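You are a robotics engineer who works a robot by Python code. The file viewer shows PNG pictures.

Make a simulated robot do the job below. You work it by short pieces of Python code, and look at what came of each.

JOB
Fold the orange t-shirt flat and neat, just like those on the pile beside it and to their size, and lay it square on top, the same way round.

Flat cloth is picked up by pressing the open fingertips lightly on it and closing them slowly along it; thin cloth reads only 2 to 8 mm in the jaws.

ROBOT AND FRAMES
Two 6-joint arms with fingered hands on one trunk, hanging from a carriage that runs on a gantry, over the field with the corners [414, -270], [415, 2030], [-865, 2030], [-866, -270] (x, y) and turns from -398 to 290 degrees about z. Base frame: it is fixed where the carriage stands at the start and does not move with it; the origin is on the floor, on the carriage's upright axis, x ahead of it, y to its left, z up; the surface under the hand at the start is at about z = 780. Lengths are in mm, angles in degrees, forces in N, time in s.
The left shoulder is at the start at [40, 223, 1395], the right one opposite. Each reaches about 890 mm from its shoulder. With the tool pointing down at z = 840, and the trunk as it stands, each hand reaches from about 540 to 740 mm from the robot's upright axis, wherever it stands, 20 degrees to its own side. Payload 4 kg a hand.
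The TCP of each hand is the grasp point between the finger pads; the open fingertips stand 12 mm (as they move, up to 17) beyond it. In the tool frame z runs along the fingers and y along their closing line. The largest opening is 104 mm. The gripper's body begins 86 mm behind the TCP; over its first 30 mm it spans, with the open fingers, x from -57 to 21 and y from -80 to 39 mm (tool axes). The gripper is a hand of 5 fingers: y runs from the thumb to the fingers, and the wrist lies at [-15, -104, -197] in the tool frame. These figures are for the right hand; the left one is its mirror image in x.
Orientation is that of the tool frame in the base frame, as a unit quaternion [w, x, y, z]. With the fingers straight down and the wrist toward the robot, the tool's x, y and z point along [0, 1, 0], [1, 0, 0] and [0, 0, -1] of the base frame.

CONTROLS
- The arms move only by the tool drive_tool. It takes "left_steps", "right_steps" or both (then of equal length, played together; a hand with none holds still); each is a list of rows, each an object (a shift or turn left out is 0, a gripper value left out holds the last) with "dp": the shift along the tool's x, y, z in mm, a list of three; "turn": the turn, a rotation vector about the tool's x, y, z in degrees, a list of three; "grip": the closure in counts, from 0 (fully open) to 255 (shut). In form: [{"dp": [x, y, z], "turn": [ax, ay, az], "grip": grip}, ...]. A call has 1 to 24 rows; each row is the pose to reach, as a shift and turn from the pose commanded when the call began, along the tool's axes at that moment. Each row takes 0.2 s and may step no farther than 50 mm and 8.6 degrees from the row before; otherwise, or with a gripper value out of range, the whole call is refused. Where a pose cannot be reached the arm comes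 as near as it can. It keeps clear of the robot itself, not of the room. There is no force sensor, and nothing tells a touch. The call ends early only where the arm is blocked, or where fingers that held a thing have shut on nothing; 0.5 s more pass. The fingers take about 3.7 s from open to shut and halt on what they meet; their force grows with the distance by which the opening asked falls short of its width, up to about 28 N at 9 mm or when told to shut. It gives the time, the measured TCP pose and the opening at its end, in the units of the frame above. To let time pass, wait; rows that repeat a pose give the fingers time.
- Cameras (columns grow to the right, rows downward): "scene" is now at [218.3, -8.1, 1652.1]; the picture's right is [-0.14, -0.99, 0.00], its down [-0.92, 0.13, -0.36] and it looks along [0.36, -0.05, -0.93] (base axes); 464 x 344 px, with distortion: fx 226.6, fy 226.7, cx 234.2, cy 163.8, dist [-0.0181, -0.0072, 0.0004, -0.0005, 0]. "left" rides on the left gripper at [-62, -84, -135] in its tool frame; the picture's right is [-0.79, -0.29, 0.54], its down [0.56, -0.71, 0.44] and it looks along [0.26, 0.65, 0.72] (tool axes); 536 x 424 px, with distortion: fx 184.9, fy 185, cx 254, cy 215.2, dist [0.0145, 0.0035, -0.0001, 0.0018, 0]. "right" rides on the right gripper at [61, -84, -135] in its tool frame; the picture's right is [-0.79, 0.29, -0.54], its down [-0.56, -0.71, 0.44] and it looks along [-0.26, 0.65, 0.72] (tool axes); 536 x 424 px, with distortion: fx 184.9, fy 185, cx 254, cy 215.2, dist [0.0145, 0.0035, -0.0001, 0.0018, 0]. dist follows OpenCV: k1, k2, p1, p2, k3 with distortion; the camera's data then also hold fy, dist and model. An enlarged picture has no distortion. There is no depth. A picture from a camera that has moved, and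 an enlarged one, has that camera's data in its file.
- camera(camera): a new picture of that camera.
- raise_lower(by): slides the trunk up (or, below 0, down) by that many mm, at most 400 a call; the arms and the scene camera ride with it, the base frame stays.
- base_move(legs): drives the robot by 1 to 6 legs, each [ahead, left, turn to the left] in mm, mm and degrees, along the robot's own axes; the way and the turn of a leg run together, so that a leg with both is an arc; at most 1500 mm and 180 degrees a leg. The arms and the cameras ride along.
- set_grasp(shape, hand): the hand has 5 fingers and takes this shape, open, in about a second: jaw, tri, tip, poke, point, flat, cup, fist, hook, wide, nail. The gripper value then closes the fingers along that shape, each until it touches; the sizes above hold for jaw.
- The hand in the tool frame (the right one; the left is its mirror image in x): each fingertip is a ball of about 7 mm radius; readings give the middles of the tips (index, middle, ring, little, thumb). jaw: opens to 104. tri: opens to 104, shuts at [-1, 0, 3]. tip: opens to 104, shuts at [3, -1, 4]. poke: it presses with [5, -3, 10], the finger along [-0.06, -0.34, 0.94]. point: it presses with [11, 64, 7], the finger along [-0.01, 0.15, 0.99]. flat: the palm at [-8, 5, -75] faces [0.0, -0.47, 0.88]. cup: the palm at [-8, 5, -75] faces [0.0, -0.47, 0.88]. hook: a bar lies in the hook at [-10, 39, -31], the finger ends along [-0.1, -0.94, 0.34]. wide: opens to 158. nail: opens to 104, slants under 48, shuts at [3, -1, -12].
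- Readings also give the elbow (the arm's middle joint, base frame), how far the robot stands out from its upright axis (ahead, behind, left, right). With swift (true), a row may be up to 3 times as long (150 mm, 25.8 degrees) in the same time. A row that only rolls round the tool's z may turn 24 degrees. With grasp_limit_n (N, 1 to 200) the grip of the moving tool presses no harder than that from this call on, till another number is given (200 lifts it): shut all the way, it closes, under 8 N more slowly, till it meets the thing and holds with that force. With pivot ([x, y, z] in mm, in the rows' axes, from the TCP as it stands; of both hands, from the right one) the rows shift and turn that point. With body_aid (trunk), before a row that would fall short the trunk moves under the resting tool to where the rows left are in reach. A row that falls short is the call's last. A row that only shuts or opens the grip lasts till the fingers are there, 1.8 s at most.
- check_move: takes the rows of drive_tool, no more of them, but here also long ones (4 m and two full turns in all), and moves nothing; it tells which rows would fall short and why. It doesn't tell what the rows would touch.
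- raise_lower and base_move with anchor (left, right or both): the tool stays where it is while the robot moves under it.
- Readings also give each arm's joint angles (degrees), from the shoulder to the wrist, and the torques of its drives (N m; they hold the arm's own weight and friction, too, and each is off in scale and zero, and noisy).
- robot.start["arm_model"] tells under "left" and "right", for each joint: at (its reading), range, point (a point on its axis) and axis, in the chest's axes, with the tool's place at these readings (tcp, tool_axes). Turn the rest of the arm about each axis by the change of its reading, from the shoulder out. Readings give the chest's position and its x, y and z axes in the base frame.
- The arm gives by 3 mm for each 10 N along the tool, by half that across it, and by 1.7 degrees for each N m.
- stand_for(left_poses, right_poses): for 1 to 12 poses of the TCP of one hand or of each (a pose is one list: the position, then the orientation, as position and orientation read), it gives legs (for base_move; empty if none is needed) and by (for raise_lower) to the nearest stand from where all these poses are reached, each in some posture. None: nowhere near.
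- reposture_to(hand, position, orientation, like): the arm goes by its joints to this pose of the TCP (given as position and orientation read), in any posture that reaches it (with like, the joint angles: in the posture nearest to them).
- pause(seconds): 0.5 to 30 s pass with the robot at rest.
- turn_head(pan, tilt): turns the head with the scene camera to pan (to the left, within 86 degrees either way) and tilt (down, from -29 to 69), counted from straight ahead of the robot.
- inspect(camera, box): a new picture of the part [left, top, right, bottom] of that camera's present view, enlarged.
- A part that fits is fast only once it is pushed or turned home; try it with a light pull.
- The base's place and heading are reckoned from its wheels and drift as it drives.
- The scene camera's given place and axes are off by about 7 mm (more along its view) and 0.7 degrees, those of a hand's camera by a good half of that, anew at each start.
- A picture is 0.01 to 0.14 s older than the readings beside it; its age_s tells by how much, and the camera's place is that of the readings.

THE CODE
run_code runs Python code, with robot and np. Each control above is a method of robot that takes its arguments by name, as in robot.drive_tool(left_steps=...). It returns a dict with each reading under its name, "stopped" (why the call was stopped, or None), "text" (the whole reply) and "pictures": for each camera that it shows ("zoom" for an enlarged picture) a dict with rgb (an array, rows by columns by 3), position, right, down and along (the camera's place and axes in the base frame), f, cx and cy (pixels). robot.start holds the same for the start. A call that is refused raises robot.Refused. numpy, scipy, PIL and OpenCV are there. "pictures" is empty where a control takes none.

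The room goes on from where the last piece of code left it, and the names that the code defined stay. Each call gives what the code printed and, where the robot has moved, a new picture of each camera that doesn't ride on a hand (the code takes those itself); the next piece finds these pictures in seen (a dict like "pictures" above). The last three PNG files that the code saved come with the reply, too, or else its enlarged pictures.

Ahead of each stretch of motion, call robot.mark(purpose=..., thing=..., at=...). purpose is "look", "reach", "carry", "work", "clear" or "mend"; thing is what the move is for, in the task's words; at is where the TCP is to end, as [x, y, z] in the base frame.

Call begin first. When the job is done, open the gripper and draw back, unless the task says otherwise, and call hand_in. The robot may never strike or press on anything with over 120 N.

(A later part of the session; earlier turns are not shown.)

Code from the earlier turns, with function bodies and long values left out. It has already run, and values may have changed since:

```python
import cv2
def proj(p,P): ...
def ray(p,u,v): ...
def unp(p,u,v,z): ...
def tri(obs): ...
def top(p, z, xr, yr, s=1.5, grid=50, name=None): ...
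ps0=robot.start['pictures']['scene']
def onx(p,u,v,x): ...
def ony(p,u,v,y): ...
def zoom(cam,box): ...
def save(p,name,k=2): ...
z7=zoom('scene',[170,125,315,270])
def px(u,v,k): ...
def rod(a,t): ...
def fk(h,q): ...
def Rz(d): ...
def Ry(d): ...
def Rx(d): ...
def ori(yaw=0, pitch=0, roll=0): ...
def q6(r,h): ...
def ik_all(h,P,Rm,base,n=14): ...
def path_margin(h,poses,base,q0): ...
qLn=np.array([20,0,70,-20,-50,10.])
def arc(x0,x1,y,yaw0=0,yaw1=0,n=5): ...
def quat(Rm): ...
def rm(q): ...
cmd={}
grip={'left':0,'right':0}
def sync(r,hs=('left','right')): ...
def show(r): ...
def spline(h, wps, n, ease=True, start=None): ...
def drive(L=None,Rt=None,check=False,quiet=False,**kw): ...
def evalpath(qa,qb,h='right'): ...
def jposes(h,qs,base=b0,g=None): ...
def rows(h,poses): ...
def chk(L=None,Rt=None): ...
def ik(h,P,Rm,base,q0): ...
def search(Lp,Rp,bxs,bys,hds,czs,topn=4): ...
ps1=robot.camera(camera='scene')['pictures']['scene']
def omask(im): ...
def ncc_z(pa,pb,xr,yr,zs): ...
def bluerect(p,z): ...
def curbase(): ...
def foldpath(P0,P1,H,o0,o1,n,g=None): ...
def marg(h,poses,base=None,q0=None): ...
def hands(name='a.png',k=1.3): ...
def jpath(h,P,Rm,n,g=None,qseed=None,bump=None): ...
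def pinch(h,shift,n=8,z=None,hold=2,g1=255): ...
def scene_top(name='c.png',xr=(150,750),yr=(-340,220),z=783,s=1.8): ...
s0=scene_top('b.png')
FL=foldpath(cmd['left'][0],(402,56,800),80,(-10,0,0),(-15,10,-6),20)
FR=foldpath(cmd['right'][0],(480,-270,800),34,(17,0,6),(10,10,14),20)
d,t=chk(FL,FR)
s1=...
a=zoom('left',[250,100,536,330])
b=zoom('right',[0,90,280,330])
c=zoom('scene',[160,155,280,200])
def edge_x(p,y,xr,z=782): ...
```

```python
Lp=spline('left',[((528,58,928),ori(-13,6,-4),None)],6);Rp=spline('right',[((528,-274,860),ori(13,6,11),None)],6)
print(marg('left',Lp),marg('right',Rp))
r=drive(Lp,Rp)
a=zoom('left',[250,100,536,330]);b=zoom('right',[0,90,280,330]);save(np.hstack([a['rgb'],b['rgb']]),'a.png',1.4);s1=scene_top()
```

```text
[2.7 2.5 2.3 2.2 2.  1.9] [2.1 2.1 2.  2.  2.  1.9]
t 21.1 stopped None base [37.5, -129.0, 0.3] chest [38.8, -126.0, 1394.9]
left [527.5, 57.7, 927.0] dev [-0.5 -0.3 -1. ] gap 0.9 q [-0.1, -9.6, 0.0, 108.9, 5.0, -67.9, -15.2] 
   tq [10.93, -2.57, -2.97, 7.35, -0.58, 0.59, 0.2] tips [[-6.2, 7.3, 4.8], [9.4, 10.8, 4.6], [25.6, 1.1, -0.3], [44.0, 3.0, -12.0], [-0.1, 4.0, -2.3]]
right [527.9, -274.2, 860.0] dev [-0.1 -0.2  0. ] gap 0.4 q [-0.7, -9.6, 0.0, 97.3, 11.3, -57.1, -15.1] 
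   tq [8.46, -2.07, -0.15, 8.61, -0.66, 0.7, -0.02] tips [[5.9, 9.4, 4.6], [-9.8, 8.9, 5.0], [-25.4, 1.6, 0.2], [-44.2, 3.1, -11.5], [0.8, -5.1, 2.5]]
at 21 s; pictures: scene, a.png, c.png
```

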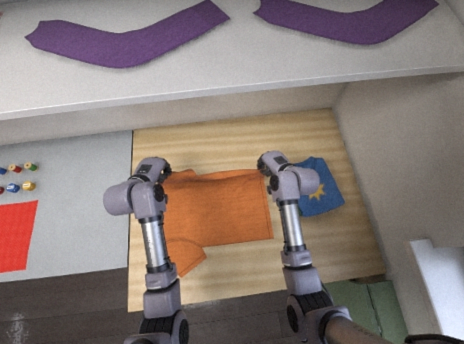

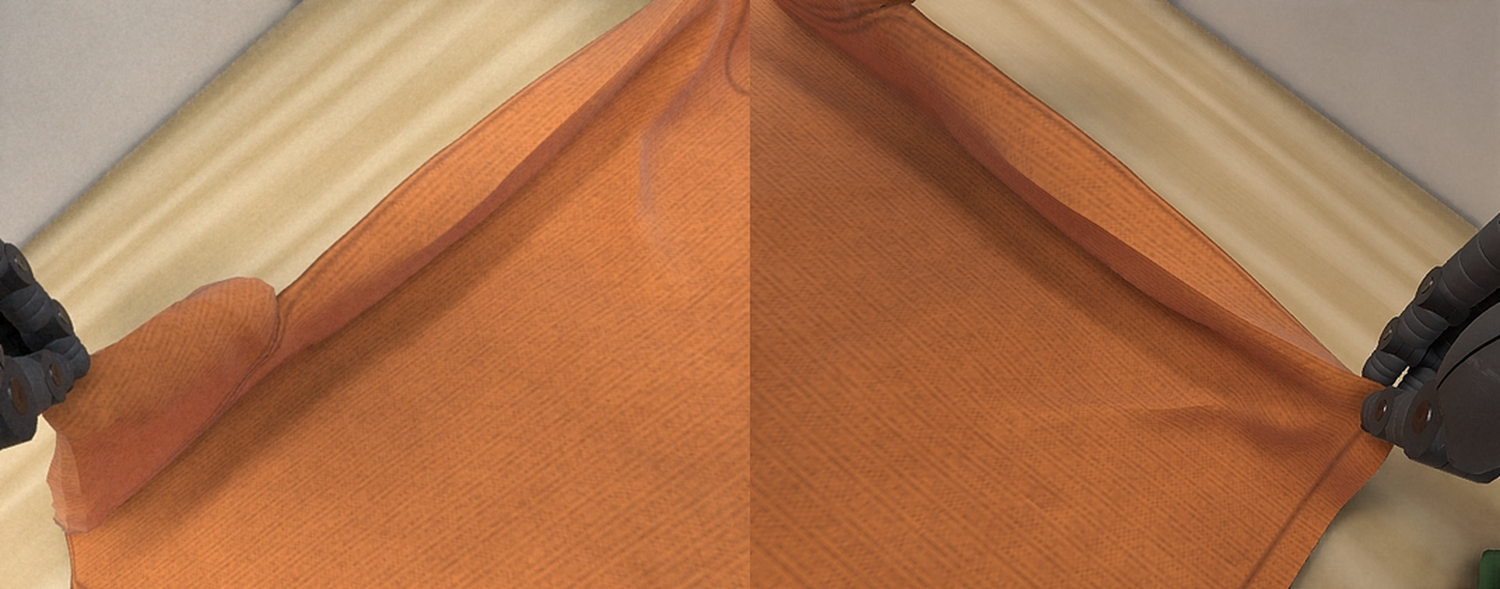

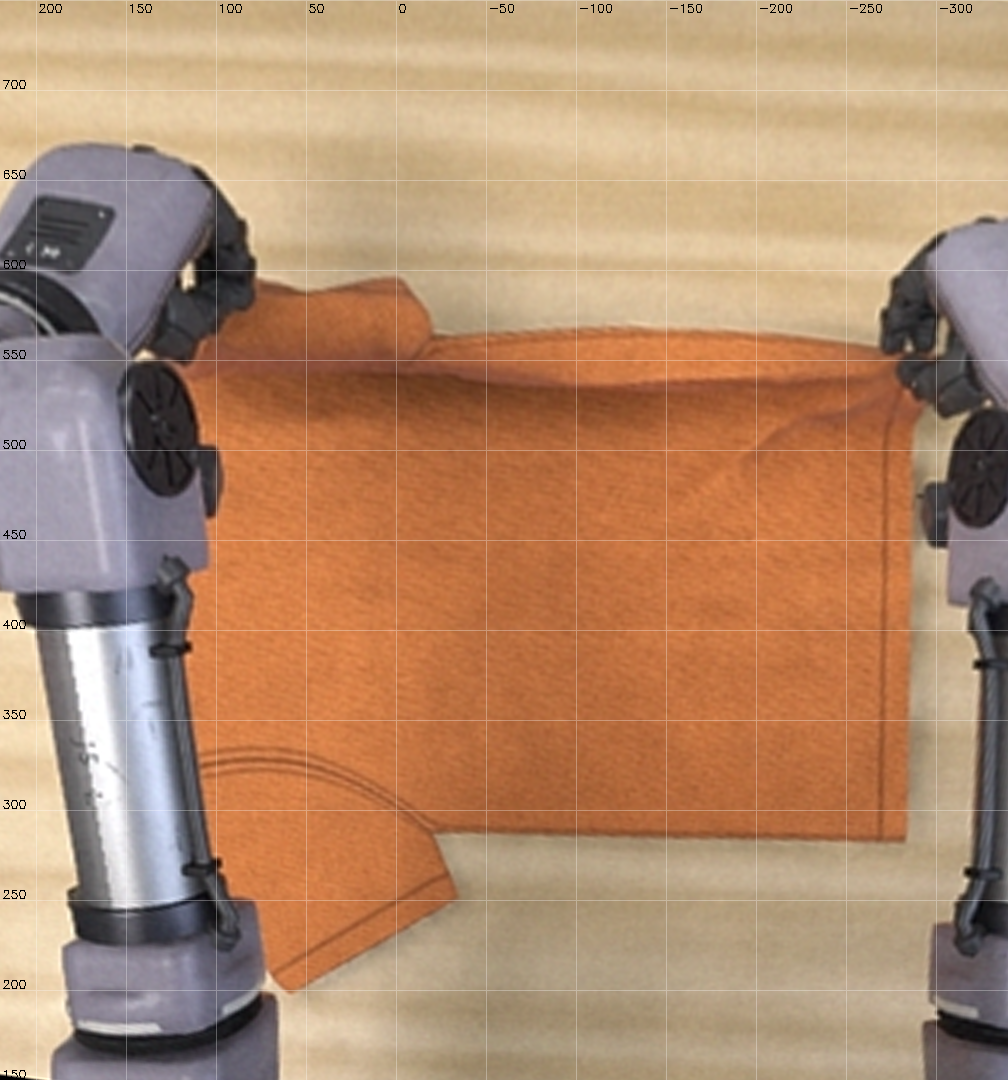

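```python
robot.mark(purpose='work',thing='orange t-shirt, fold the far side in',at=[410,57,802])
Lp=spline('left',[((462,58,882),ori(-13,12,-6),None),((410,57,802),ori(-12,15,-8),None)],10)
Rp=spline('right',[((500,-273,838),ori(11,12,13),None),((482,-272,803),ori(10,15,15),None)],10)
print(marg('left',Lp),marg('right',Rp));d,t=chk(Lp,Rp);print(d)
if not d:
    r=drive(Lp,Rp)
    a=zoom('left',[220,100,536,340]);b=zoom('right',[0,90,300,330]);save(np.hstack([a['rgb'],b['rgb']]),'a.png',1.4);s1=scene_top()
```

```text
[2.  2.1 2.4 3.  3.7 4.3 4.9 5.5 6.  6.3] [1.9 1.9 2.  2.1 2.3 2.5 2.9 3.2 3.5 3.7]
{}
t 23.9 stopped None base [37.5, -129.0, 0.3] chest [38.8, -126.0, 1394.9]
left [409.5, 57.3, 801.3] dev [-0.5  0.3 -0.7] gap 0.9 q [-22.7, -5.4, 0.0, 104.1, 23.0, -33.8, -25.9] 
   tq [3.21, -2.15, -3.16, 7.22, -0.55, 0.61, 0.18] tips [[-6.2, 7.3, 4.8], [9.4, 10.8, 4.6], [25.6, 1.1, -0.3], [44.0, 3.0, -12.0], [-0.1, 4.0, -2.3]]
right [482.2, -272.3, 802.7] dev [ 0.2 -0.3 -0.3] gap 0.4 q [-11.0, -7.6, 0.0, 94.4, 23.5, -36.0, -20.7] 
   tq [6.02, -1.19, -0.25, 8.33, -0.46, 0.77, 0.03] tips [[5.9, 9.4, 4.6], [-9.8, 8.9, 5.0], [-25.4, 1.6, 0.2], [-44.2, 3.1, -11.5], [0.8, -5.1, 2.5]]
at 24 s; pictures: scene, a.png, c.png
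```

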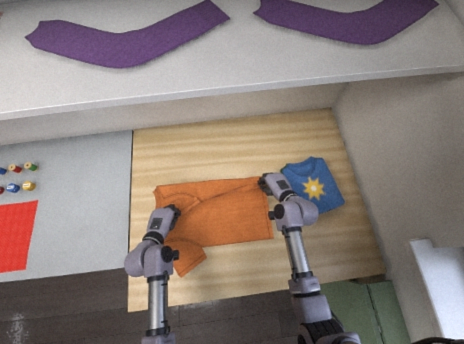

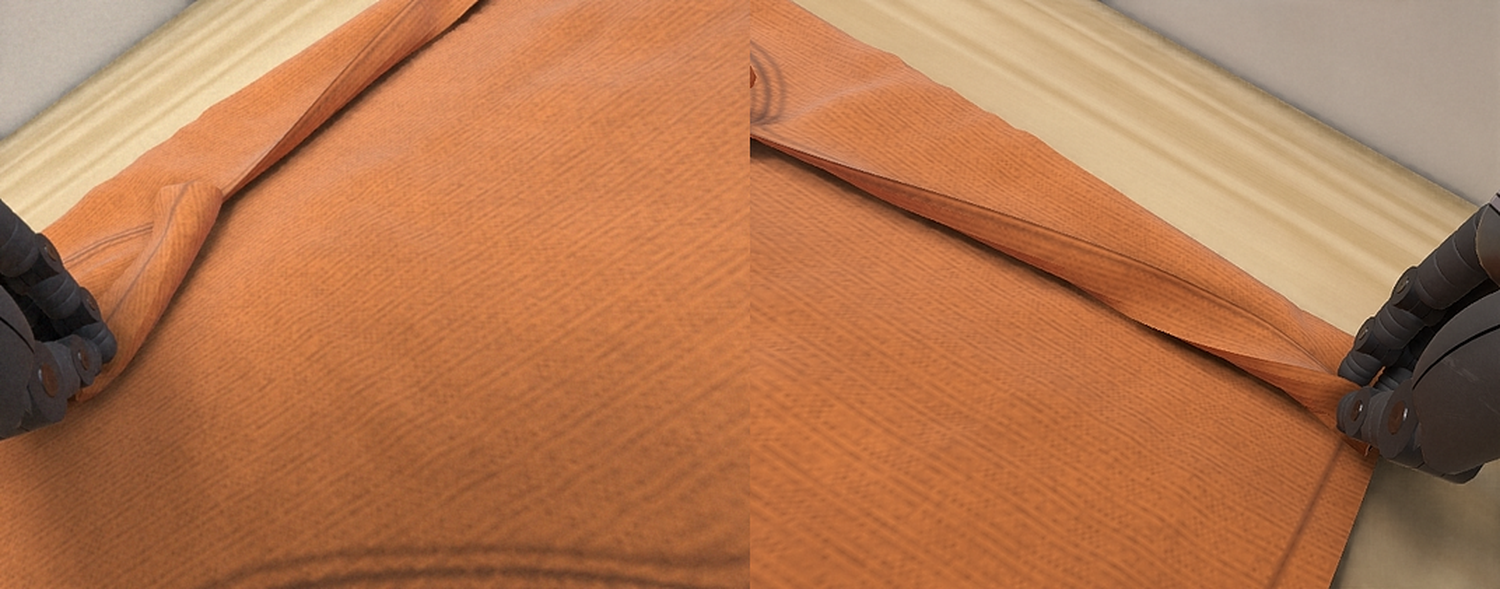

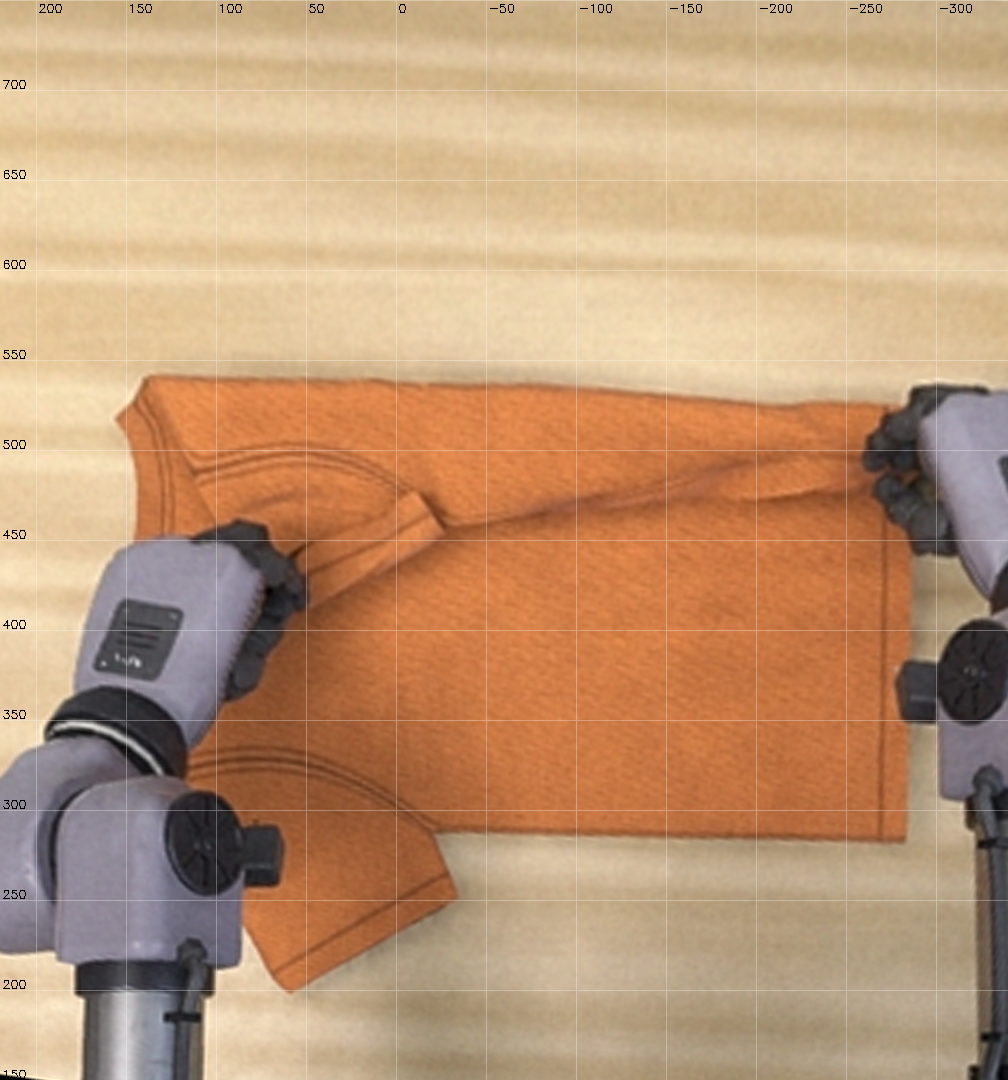

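```python
robot.mark(purpose='clear',thing='orange t-shirt, far side',at=[360,57,830])
def seq(h,pts):
    # pts: (dx,dy,dz,grip) from the commanded pose, one row each
    P,Rm=cmd[h];return [(P+np.array(p[:3],float),Rm,p[3]) for p in pts]
Lp=seq('left',[(1,0,-1,235),(1,0,-2,215),(-1,0,-2,195),(-5,0,-2,180),(-14,-1,-2,175),(-26,-3,-2,175),(-38,-5,-1,175),(-48,-6,6,175),(-54,-6,22,175),(-56,-6,40,175)])
Rp=seq('right',[(5,0,-1,235),(8,0,-2,215),(6,0,-2,195),(1,0,-2,180),(-7,0,-2,175),(-17,0,-2,175),(-27,0,-1,175),(-36,0,6,175),(-42,0,22,175),(-44,0,40,175)])
print(marg('left',Lp),marg('right',Rp))
r=drive(Lp,Rp)
a=zoom('left',[220,100,536,340]);b=zoom('right',[0,90,300,330]);save(np.hstack([a['rgb'],b['rgb']]),'a.png',1.4);s1=scene_top()
```

```text
[6.3 6.3 6.3 6.3 6.1 5.7 5.2 4.7 4.1 3.3] [3.8 3.9 3.8 3.8 3.7 3.5 3.3 3.  2.2 1.4]
t 26.4 stopped None base [37.5, -129.0, 0.3] chest [38.9, -126.0, 1394.9]
left [353.9, 51.2, 841.7] dev [-0.1  0.2 -0.3] gap 31.5 q [-33.4, -8.5, 0.0, 117.7, 21.7, -37.6, -27.4] 
   tq [0.71, -2.32, -3.09, 7.32, -0.4, 0.56, 0.23] tips [[-8.9, 24.3, 4.3], [9.6, 22.9, 3.9], [27.7, 23.8, -0.3], [48.1, 24.2, -12.3], [0.5, -24.9, 3.0]]
right [438.3, -271.9, 843.2] dev [0.3 0.1 0.2] gap 32.1 q [-19.6, -10.0, 0.0, 108.5, 20.8, -41.9, -19.8] 
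   tq [3.2, -1.25, -0.26, 8.18, -0.34, 0.74, 0.03] tips [[8.3, 22.5, 3.8], [-10.7, 23.3, 4.5], [-28.5, 23.5, -0.3], [-48.0, 24.2, -11.6], [-0.4, -24.2, 3.7]]
at 26 s; pictures: scene, a.png, c.png
```

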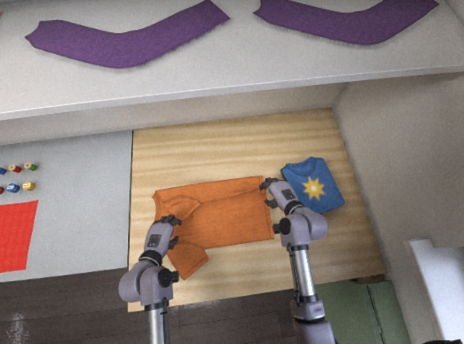

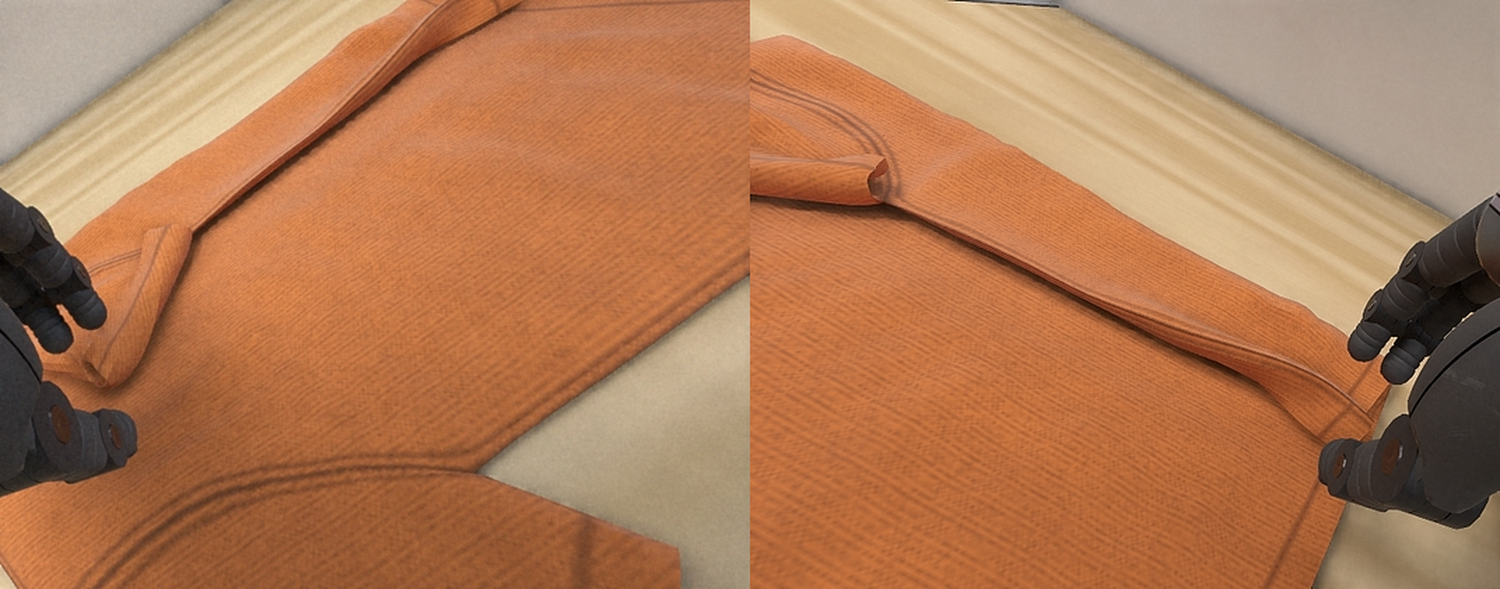

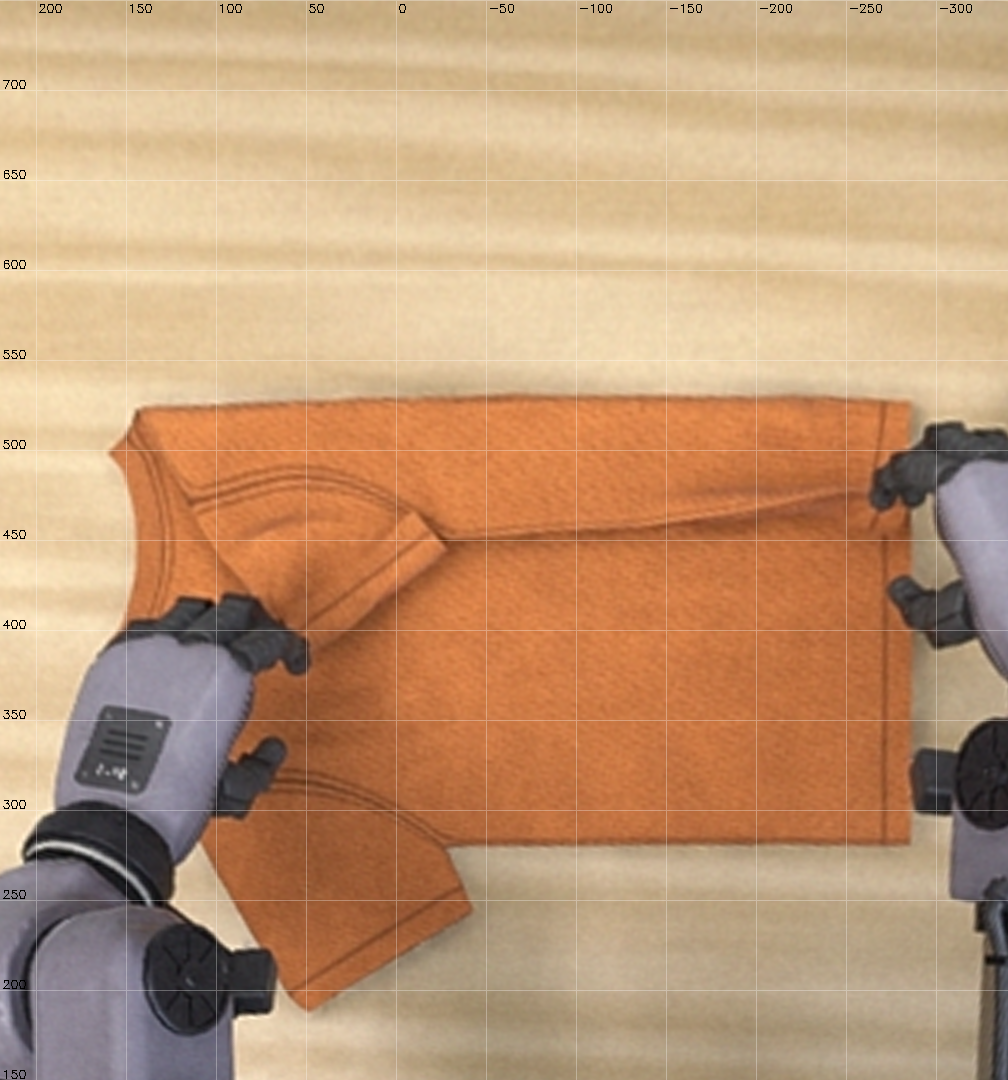

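```python
a=zoom('left',[210,175,330,285]);b=zoom('right',[110,160,260,290]);save(a,'a.png');save(b,'b.png')
c=zoom('scene',[145,170,285,250]);save(c,'c.png',3)
```

```text
at 26 s; pictures: a.png, b.png, c.png
```

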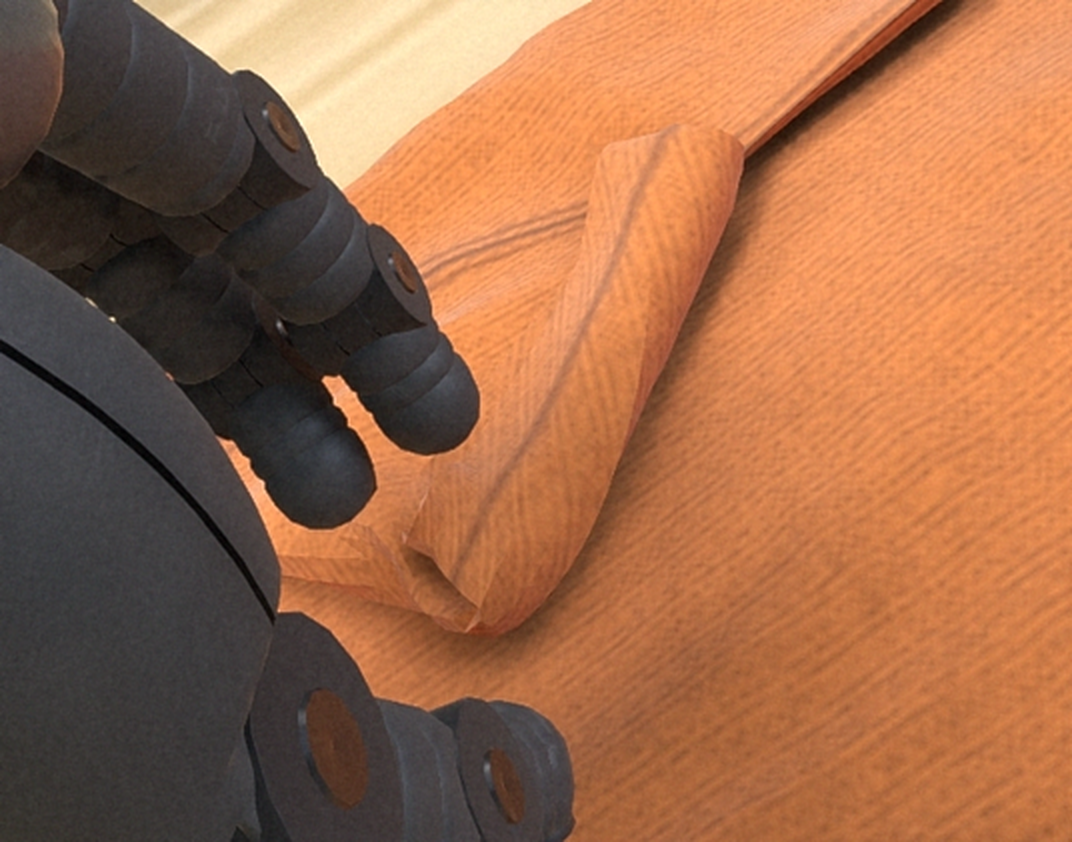

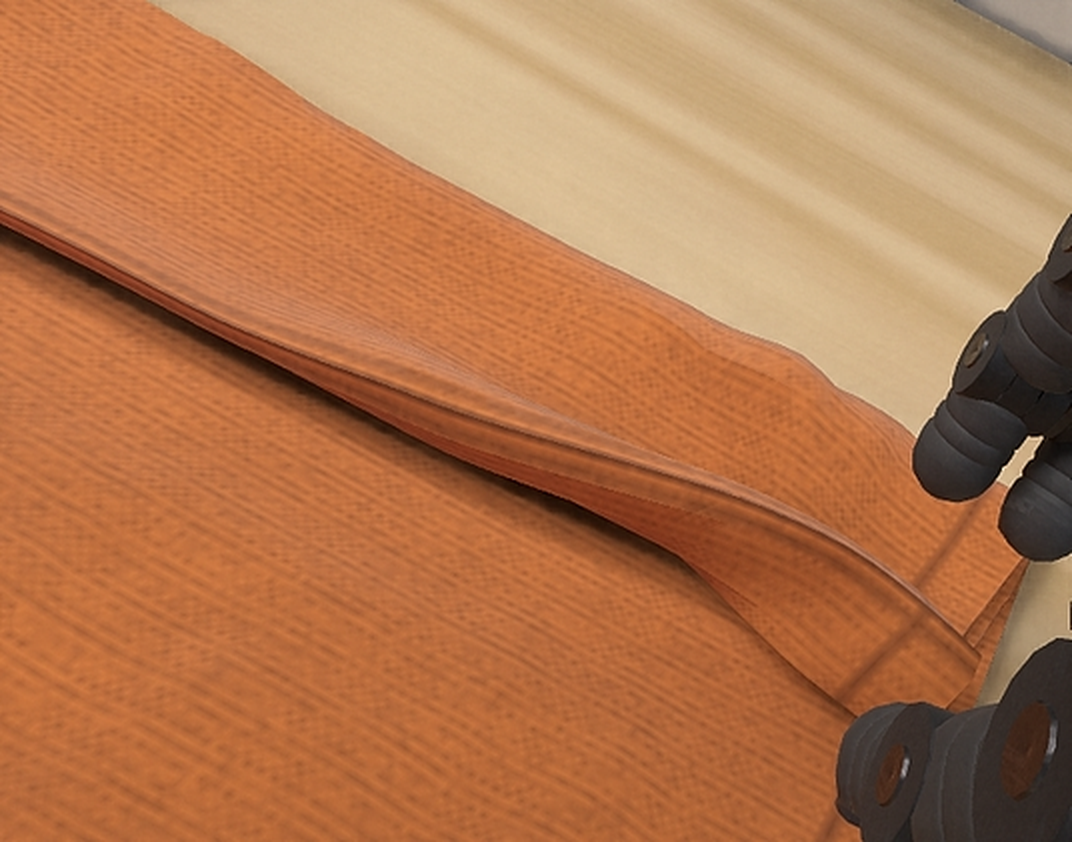

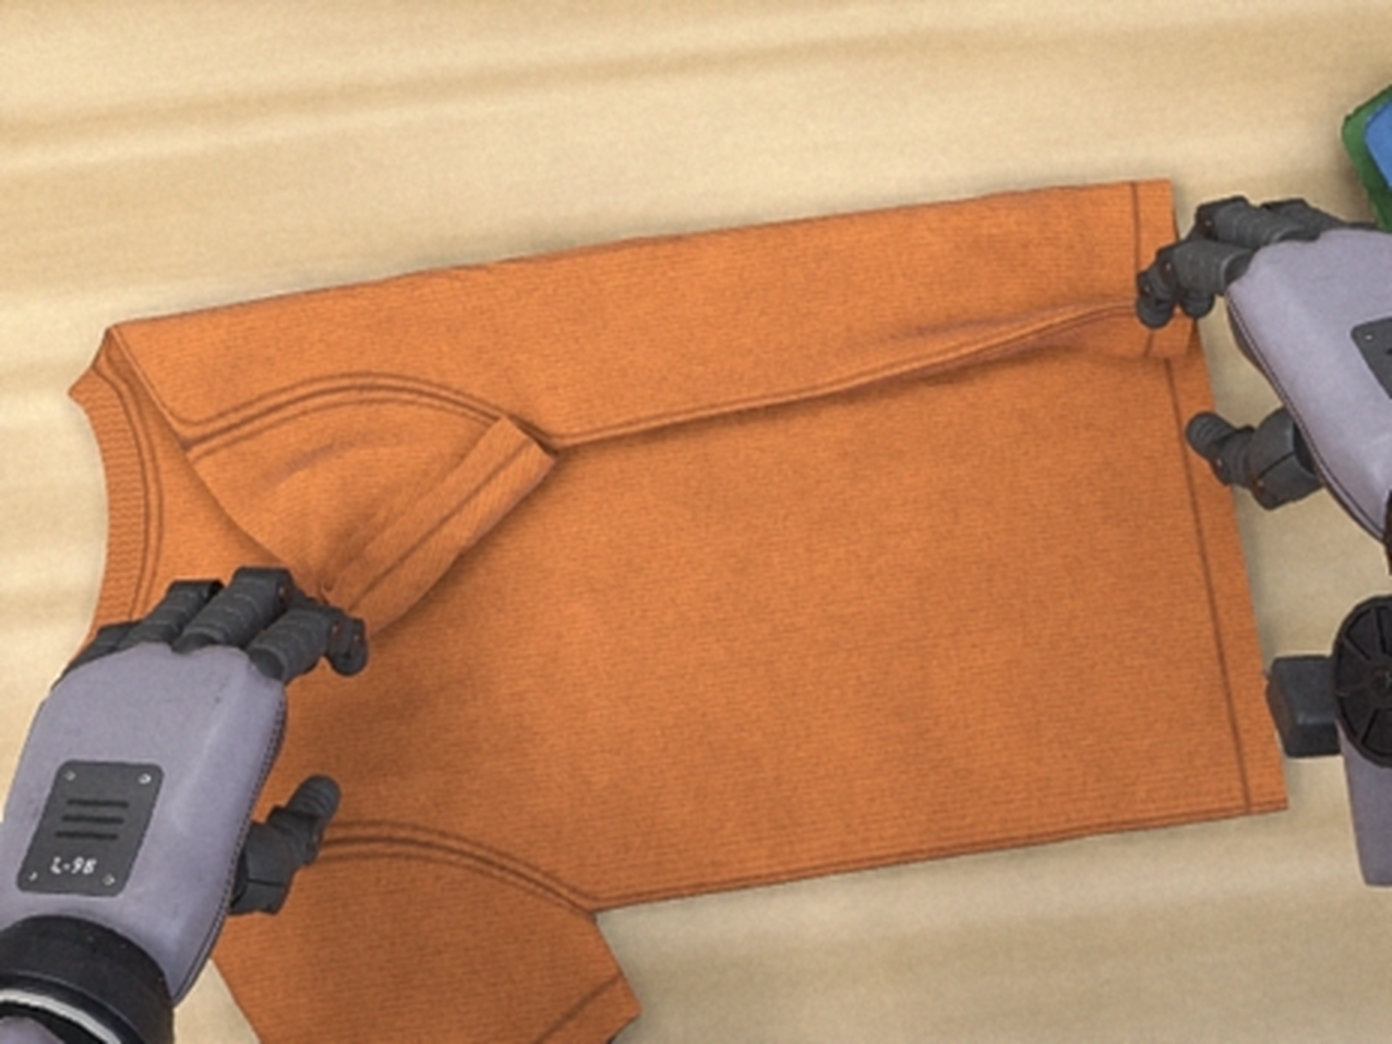

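```python
for n,pa,uva,uvc in [('cuff free armpit end',a,(604,147),(505,413)),('cuff crease armpit end',a,(744,152),(556,458)),('cuff tip',a,(406,540),(327,592))]:
    print(n,tri([(pa,*px(*uva,2)),(c,*px(*uvc,3))]))
for n,uvb,uvc in [('hem seam x free edge',(935,612),(1150,306)),('hem seam x crease',(838,703),(1147,355)),('hem corner',(978,655),(1196,318))]:
    print(n,tri([(b,*px(*uvb,2)),(c,*px(*uvc,3))]))
save(np.hstack([top(a,792,(360,500),(-50,100),4,grid=10),top(b,792,(420,560),(-310,-160),4,grid=10)]),'a.png',1)
for yaw,roll in ((10,-15),(20,-20),(30,-22),(35,-25)):
    print(yaw,roll,marg('left',[((452,32,800),ori(yaw,2,roll)),((418,15,800),ori(yaw,2,roll))]))
print(marg('right',[((497,-258,798),ori(10,0,14)),((460,-264,798),ori(10,0,14))]))
```

```text
cuff free armpit end (array([460.6, -13.9, 808.4]), [0.19395522350724662, 0.19395522350731245])
cuff crease armpit end (array([441.8, -31.7, 802.4]), [0.5164403999487567, 0.516440399948691])
cuff tip (array([402.6,  56. , 807. ]), [0.398420822550475, 0.39842082255053335])
hem seam x free edge (array([ 470.3, -267.4,  803.2]), [1.7362910734804171, 1.7362910734803771])
hem seam x crease (array([ 453.6, -262.2,  790.3]), [0.7688071962571368, 0.76880719625706])
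hem corner (array([ 461. , -279.9,  810. ]), [1.3750760711987593, 1.3750760711988328])
10 -15 [-2.5 -6.4]
20 -20 [-3.5 -7.4]
30 -22 [-5.8 -9.6]
35 -25 [-6.1 -9.8]
[1.1 1.1]
at 26 s; pictures: a.png
```

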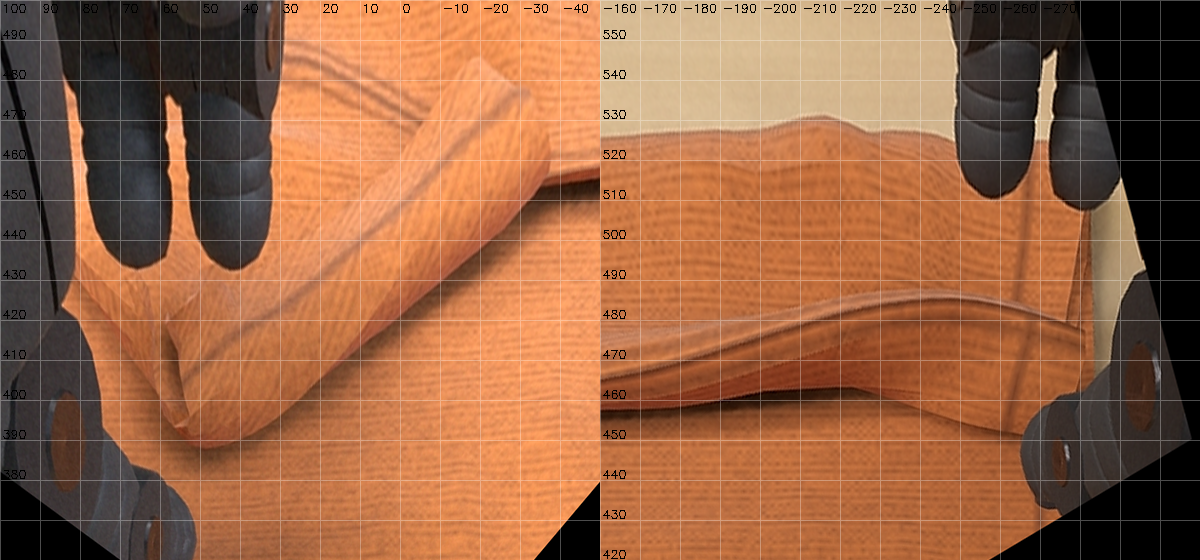

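```python
robot.mark(purpose='mend',thing='orange t-shirt, smooth the rolled hem edge',at=[499,-259,796])
oR=ori(11,0,14)
Rp=spline('right',[((492,-262,838),ori(11,4,14),235),((500,-259,815),oR,240),((500,-259,796),oR,240)],9)
print(marg('right',Rp));r=drive(None,Rp);b=zoom('right',[110,160,300,320]);save(b,'a.png',1.5)
```

```text
[1.3 1.1 0.9 0.8 0.6 0.7 1.  1.4 1.7]
t 28.6 stopped None base [37.5, -129.0, 0.3] chest [38.9, -126.0, 1395.0]
left [354.2, 51.2, 841.5] dev [ 0.2  0.2 -0.5] gap 31.0 q [-33.3, -8.5, 0.0, 117.6, 21.8, -37.5, -27.4] 
   tq [1.11, -1.69, -3.13, 7.34, -0.41, 0.65, 0.21] tips [[-8.9, 24.3, 4.3], [9.6, 22.9, 3.9], [27.7, 23.8, -0.3], [48.1, 24.2, -12.3], [0.8, -23.7, 2.8]]
right [501.0, -259.1, 797.1] dev [ 1.  -0.1  1.1] gap 5.1 q [-1.1, -9.8, 0.0, 87.7, 12.2, -52.7, -13.6] 
   tq [7.09, -2.29, -0.29, 7.19, -0.72, 0.56, -0.05] tips [[7.3, 10.0, 4.2], [-9.9, 9.1, 3.9], [-27.6, 9.9, 0.0], [-45.6, 12.5, -11.8], [0.6, -11.5, 2.8]]
at 29 s; pictures: scene, a.png
```

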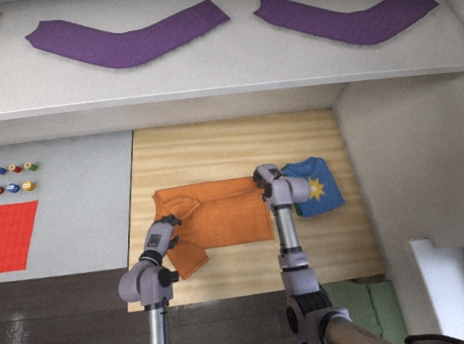

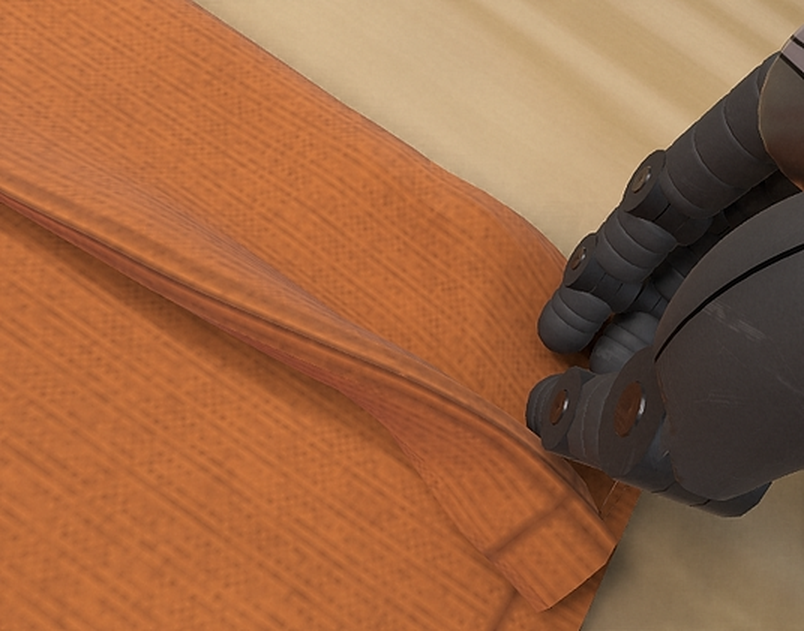

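```python
Rp=pinch('right',-33,n=14,hold=1,g1=75)
print(marg('right',Rp));r=drive(None,Rp);b=zoom('right',[60,130,300,330]);save(b,'a.png',1.5);s1=scene_top()
```

```text
[1.7 1.7 1.7 1.7 1.8 1.8 1.8 1.8 1.8 1.8 1.8 1.9 1.9 1.9 1.9]
t 32.1 stopped None base [37.5, -129.0, 0.3] chest [38.8, -126.0, 1394.9]
left [354.0, 51.0, 841.4] dev [ 0.   0.  -0.6] gap 31.0 q [-33.3, -8.4, 0.0, 117.6, 21.8, -37.5, -27.4] 
   tq [0.65, -2.2, -3.14, 7.43, -0.47, 0.63, 0.19] tips [[-8.9, 24.3, 4.3], [9.6, 22.9, 3.9], [27.7, 23.8, -0.3], [48.1, 24.2, -12.3], [0.8, -23.7, 2.8]]
right [468.5, -265.4, 797.1] dev [ 0.9 -0.1  1.1] gap 75.0 q [-6.3, -9.6, 0.0, 93.4, 13.2, -53.6, -15.0] 
   tq [5.94, -1.47, -0.24, 7.14, -0.54, 0.4, 0.02] tips [[9.6, 44.3, 4.0], [-10.1, 47.7, 3.2], [-29.5, 48.4, -0.1], [-51.1, 40.2, -12.1], [0.1, -45.0, 2.9]]
at 32 s; pictures: scene, a.png, c.png
```

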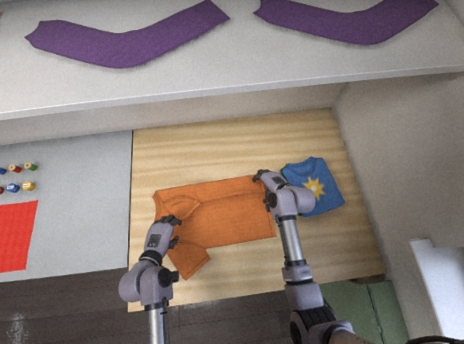

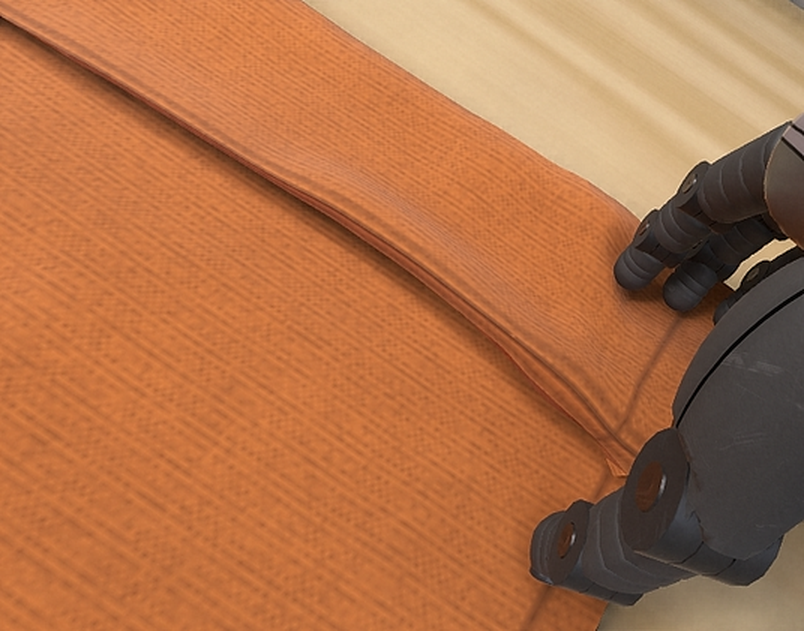

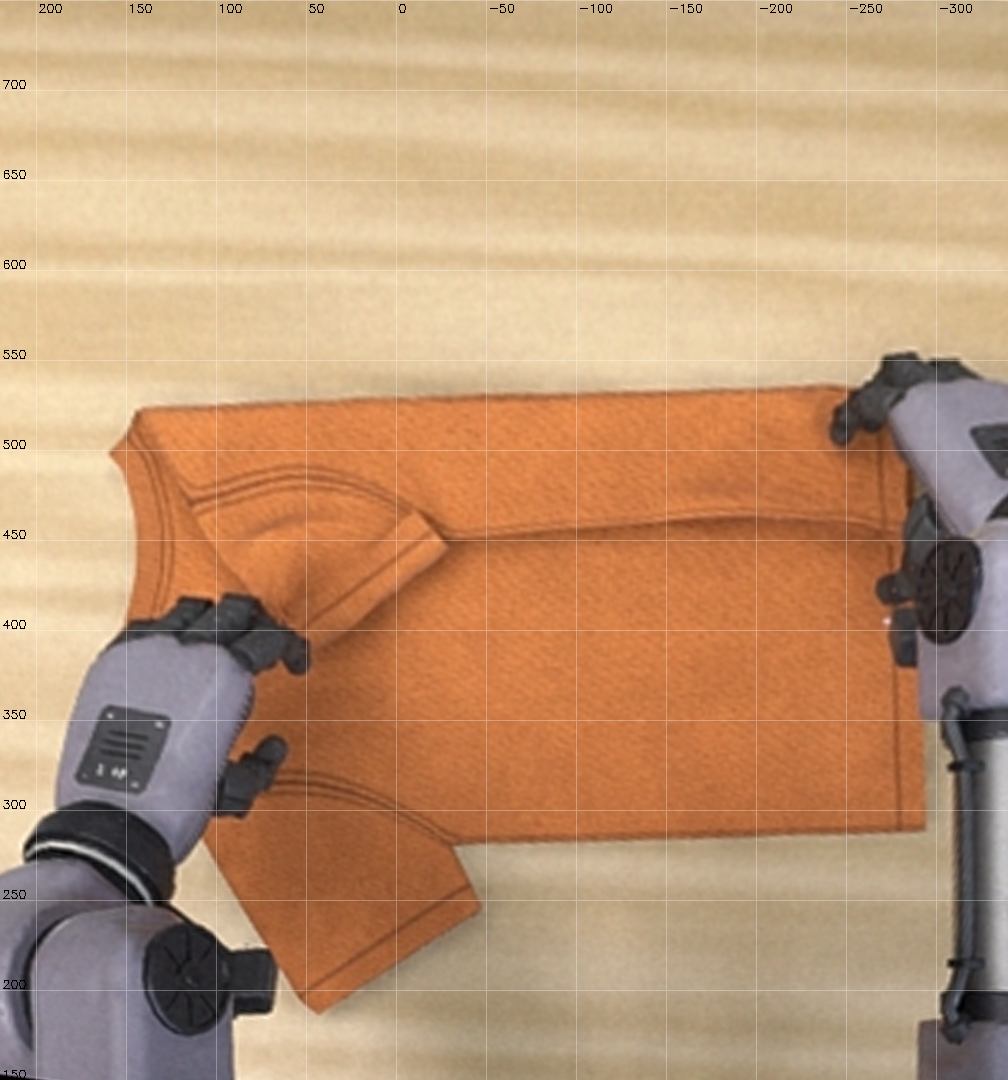

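```python
for b_ in [(39,-200,0,1395),(39,-220,0,1395),(-60,-200,0,1395),(-135,-200,0,1395),(-135,-215,0,1395),(-135,-170,0,1395)]:
    print(b_,[list(marg('left',[((458,34,800),ori(yaw,-2,roll)),((430,12,800),ori(yaw,-2,roll))],b_,qLn)) for yaw,roll in ((38,-8),(32,-10),(30,-14))])
def near_paths(yl,yr,rl,rr):
    L=[((205,40,791),ori(yl,0,-rl)),((215,38,791),ori(yl,0,-rl)),((350,45,930),ori(yl,-5,-rl-5)),((480,45,803),ori(-10,-10,-5))]
    Rr=[((305,-275,791),ori(yr,0,rr)),((360,-277,850),ori(yr,-5,rr+5)),((410,-275,803),ori(10,-10,12))]
    return L,Rr
for a_ in ((-14,20,6,6),(-25,25,6,6),(-25,35,5,5)):
    print(a_,search(*near_paths(*a_),(-100,-130,-160,-190),(-105,-115,-125,-135,-150),(0,),(1395,)))
```

```text
(39, -200, 0, 1395) [[np.float64(0.1), np.float64(-4.0)], [np.float64(2.1), np.float64(-2.0)], [np.float64(4.2), np.float64(0.1)]]
(39, -220, 0, 1395) [[np.float64(3.1), np.float64(-0.9)], [np.float64(5.3), np.float64(1.2)], [np.float64(7.5), np.float64(3.4)]]
(-60, -200, 0, 1395) [[np.float64(2.6), np.float64(-0.8)], [np.float64(4.1), np.float64(0.7)], [np.float64(5.8), np.float64(2.4)]]
(-135, -200, 0, 1395) [[np.float64(4.2), np.float64(1.3)], [np.float64(5.5), np.float64(2.6)], [np.float64(6.8), np.float64(4.0)]]
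(-135, -215, 0, 1395) [[np.float64(5.7), np.float64(2.9)], [np.float64(7.0), np.float64(4.2)], [np.float64(8.4), np.float64(5.6)]]
(-135, -170, 0, 1395) [[np.float64(1.3), np.float64(-1.7)], [np.float64(2.5), np.float64(-0.5)], [np.float64(3.7), np.float64(0.7)]]
(-14, 20, 6, 6) [(1.0, (-160, -135, 0, 1395), 2.5, 1.0), (0.7, (-160, -125, 0, 1395), 0.7, 2.4), (0.2, (-130, -135, 0, 1395), 1.9, 0.2), (0.0, (-130, -125, 0, 1395), 0.0, 1.7)]
(-25, 25, 6, 6) [(3.7, (-160, -125, 0, 1395), 4.1, 3.7), (3.1, (-130, -125, 0, 1395), 3.6, 3.1), (2.5, (-100, -125, 0, 1395), 3.2, 2.5), (2.3, (-160, -115, 0, 1395), 2.3, 5.1)]
(-25, 35, 5, 5) [(4.1, (-160, -135, 0, 1395), 5.3, 4.1), (3.5, (-160, -125, 0, 1395), 3.5, 5.5), (3.0, (-130, -125, 0, 1395), 3.0, 4.2), (3.0, (-130, -135, 0, 1395), 4.9, 3.0)]
at 32 s; pictures: none, as the robot has not moved
```

```python
robot.mark(purpose='clear',thing='orange t-shirt, hem',at=[470,-275,860])
Rp=spline('right',[((468,-266,812),oR,75),((470,-280,865),ori(22,0,8),140)],6);print(marg('right',Rp))
r=drive(None,Rp,quiet=True)
robot.mark(purpose='mend',thing='orange t-shirt, smooth the rolled cuff',at=[461,43,797])
r=robot.base_move(legs=[[-174,-74,0]]);sync(r);show(r)
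s2=scene_top()
```

```text
[1.6 1.3 1.1 1.2 1.6 1.9]
t 35.6 stopped None base [-135.8, -198.3, 0.1] chest [-135.1, -198.5, 1394.9]
left [179.5, -21.1, 841.4] dev [0. 0. 0.] gap 31.0 q [-33.3, -8.5, 0.0, 117.6, 21.8, -37.5, -27.5] 
   tq [0.58, -2.28, -3.09, 7.69, -0.41, 0.66, 0.16] tips [[-8.9, 24.3, 4.3], [9.6, 22.9, 3.9], [27.7, 23.8, -0.3], [48.1, 24.2, -12.3], [0.8, -23.7, 2.8]]
right [296.2, -352.1, 864.7] dev [0. 0. 0.] gap 47.3 q [-5.4, -9.5, 0.0, 106.0, 12.4, -69.4, -24.0] 
   tq [7.17, -2.18, -0.28, 8.22, -0.46, 0.69, 0.01] tips [[7.9, 30.6, 4.0], [-10.4, 30.1, 4.0], [-29.0, 30.9, 1.0], [-50.3, 30.8, -12.9], [0.0, -30.9, 2.6]]
at 36 s; pictures: scene, c.png
```

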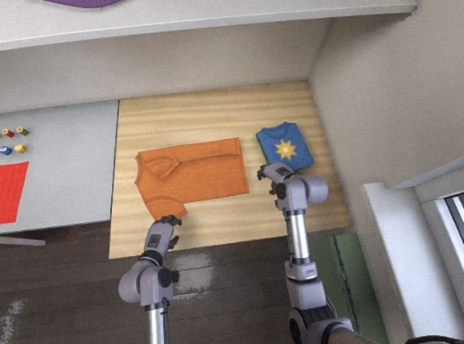

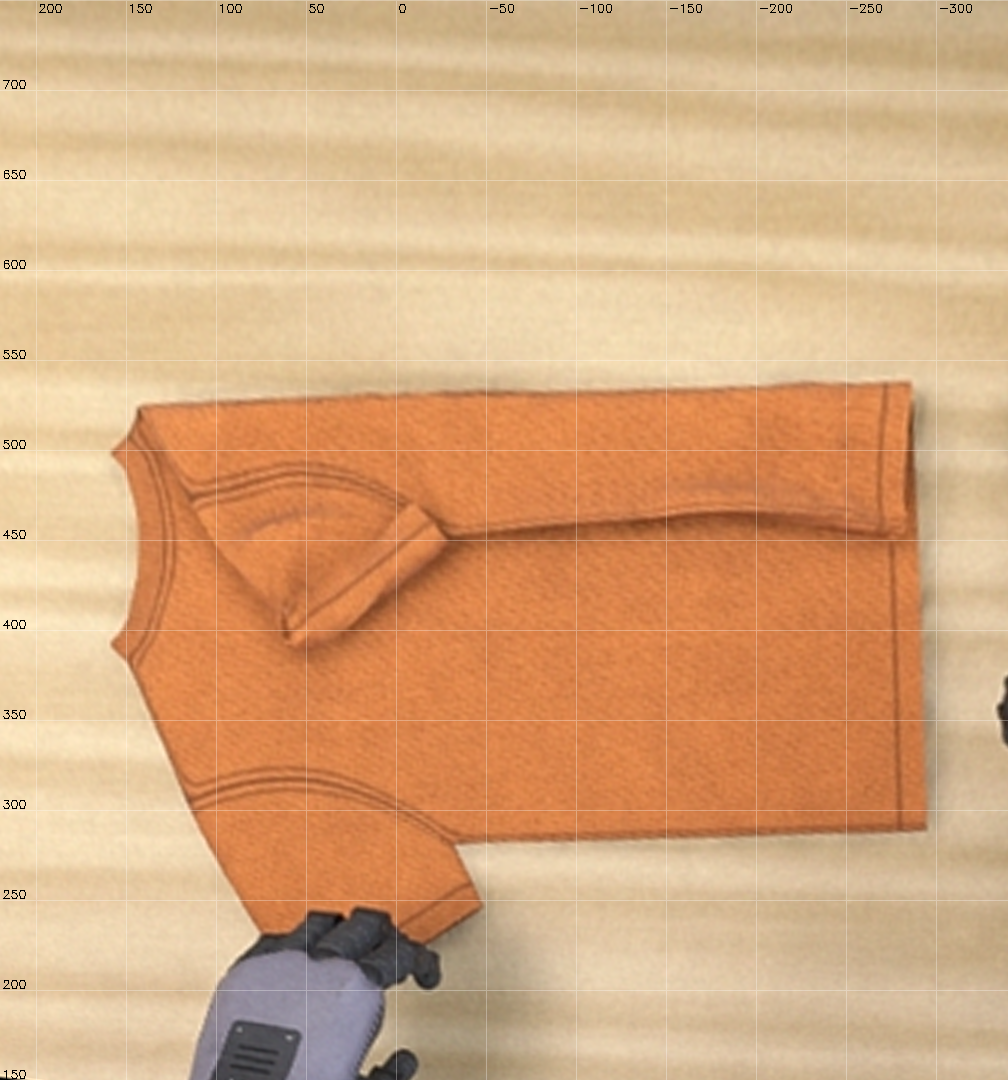

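```python
oL=ori(35,-1,-10)
Lp=spline('left',[((400,40,850),ori(20,4,-10),230),((459,47,828),oL,240),((459,47,796),oL,240)],15)
print(marg('left',Lp));d,t=chk(Lp);print(d)
if not d:
    r=drive(Lp);a=zoom('left',[200,170,400,370]);save(a,'a.png',1.5)
```

```text
[3.  3.2 3.5 3.8 4.2 4.6 4.9 5.1 5.2 5.3 5.3 5.4 5.3 5.6 5.9]
{}
t 39.0 stopped None base [-136.2, -198.6, 0.1] chest [-135.3, -198.6, 1395.0]
left [459.8, 47.1, 797.2] dev [0.8 0.1 1.2] gap 5.1 q [20.3, -5.6, 0.0, 53.0, -28.1, -40.9, 54.3] 
   tq [15.12, -1.85, -3.23, 7.05, -1.05, 0.31, 0.16] tips [[-7.1, 10.1, 4.4], [10.2, 9.2, 3.7], [27.4, 9.5, 0.0], [45.6, 12.4, -12.1], [-0.1, -11.0, 3.0]]
right [296.2, -352.1, 864.8] dev [0.  0.  0.1] gap 47.3 q [-5.4, -9.5, 0.0, 106.0, 12.4, -69.4, -24.0] 
   tq [7.5, -1.23, -0.29, 7.99, -0.43, 0.64, 0.0] tips [[7.9, 30.6, 4.0], [-10.4, 30.1, 4.0], [-29.0, 30.9, 1.0], [-50.3, 30.8, -12.9], [0.0, -30.9, 2.6]]
at 39 s; pictures: scene, a.png
```

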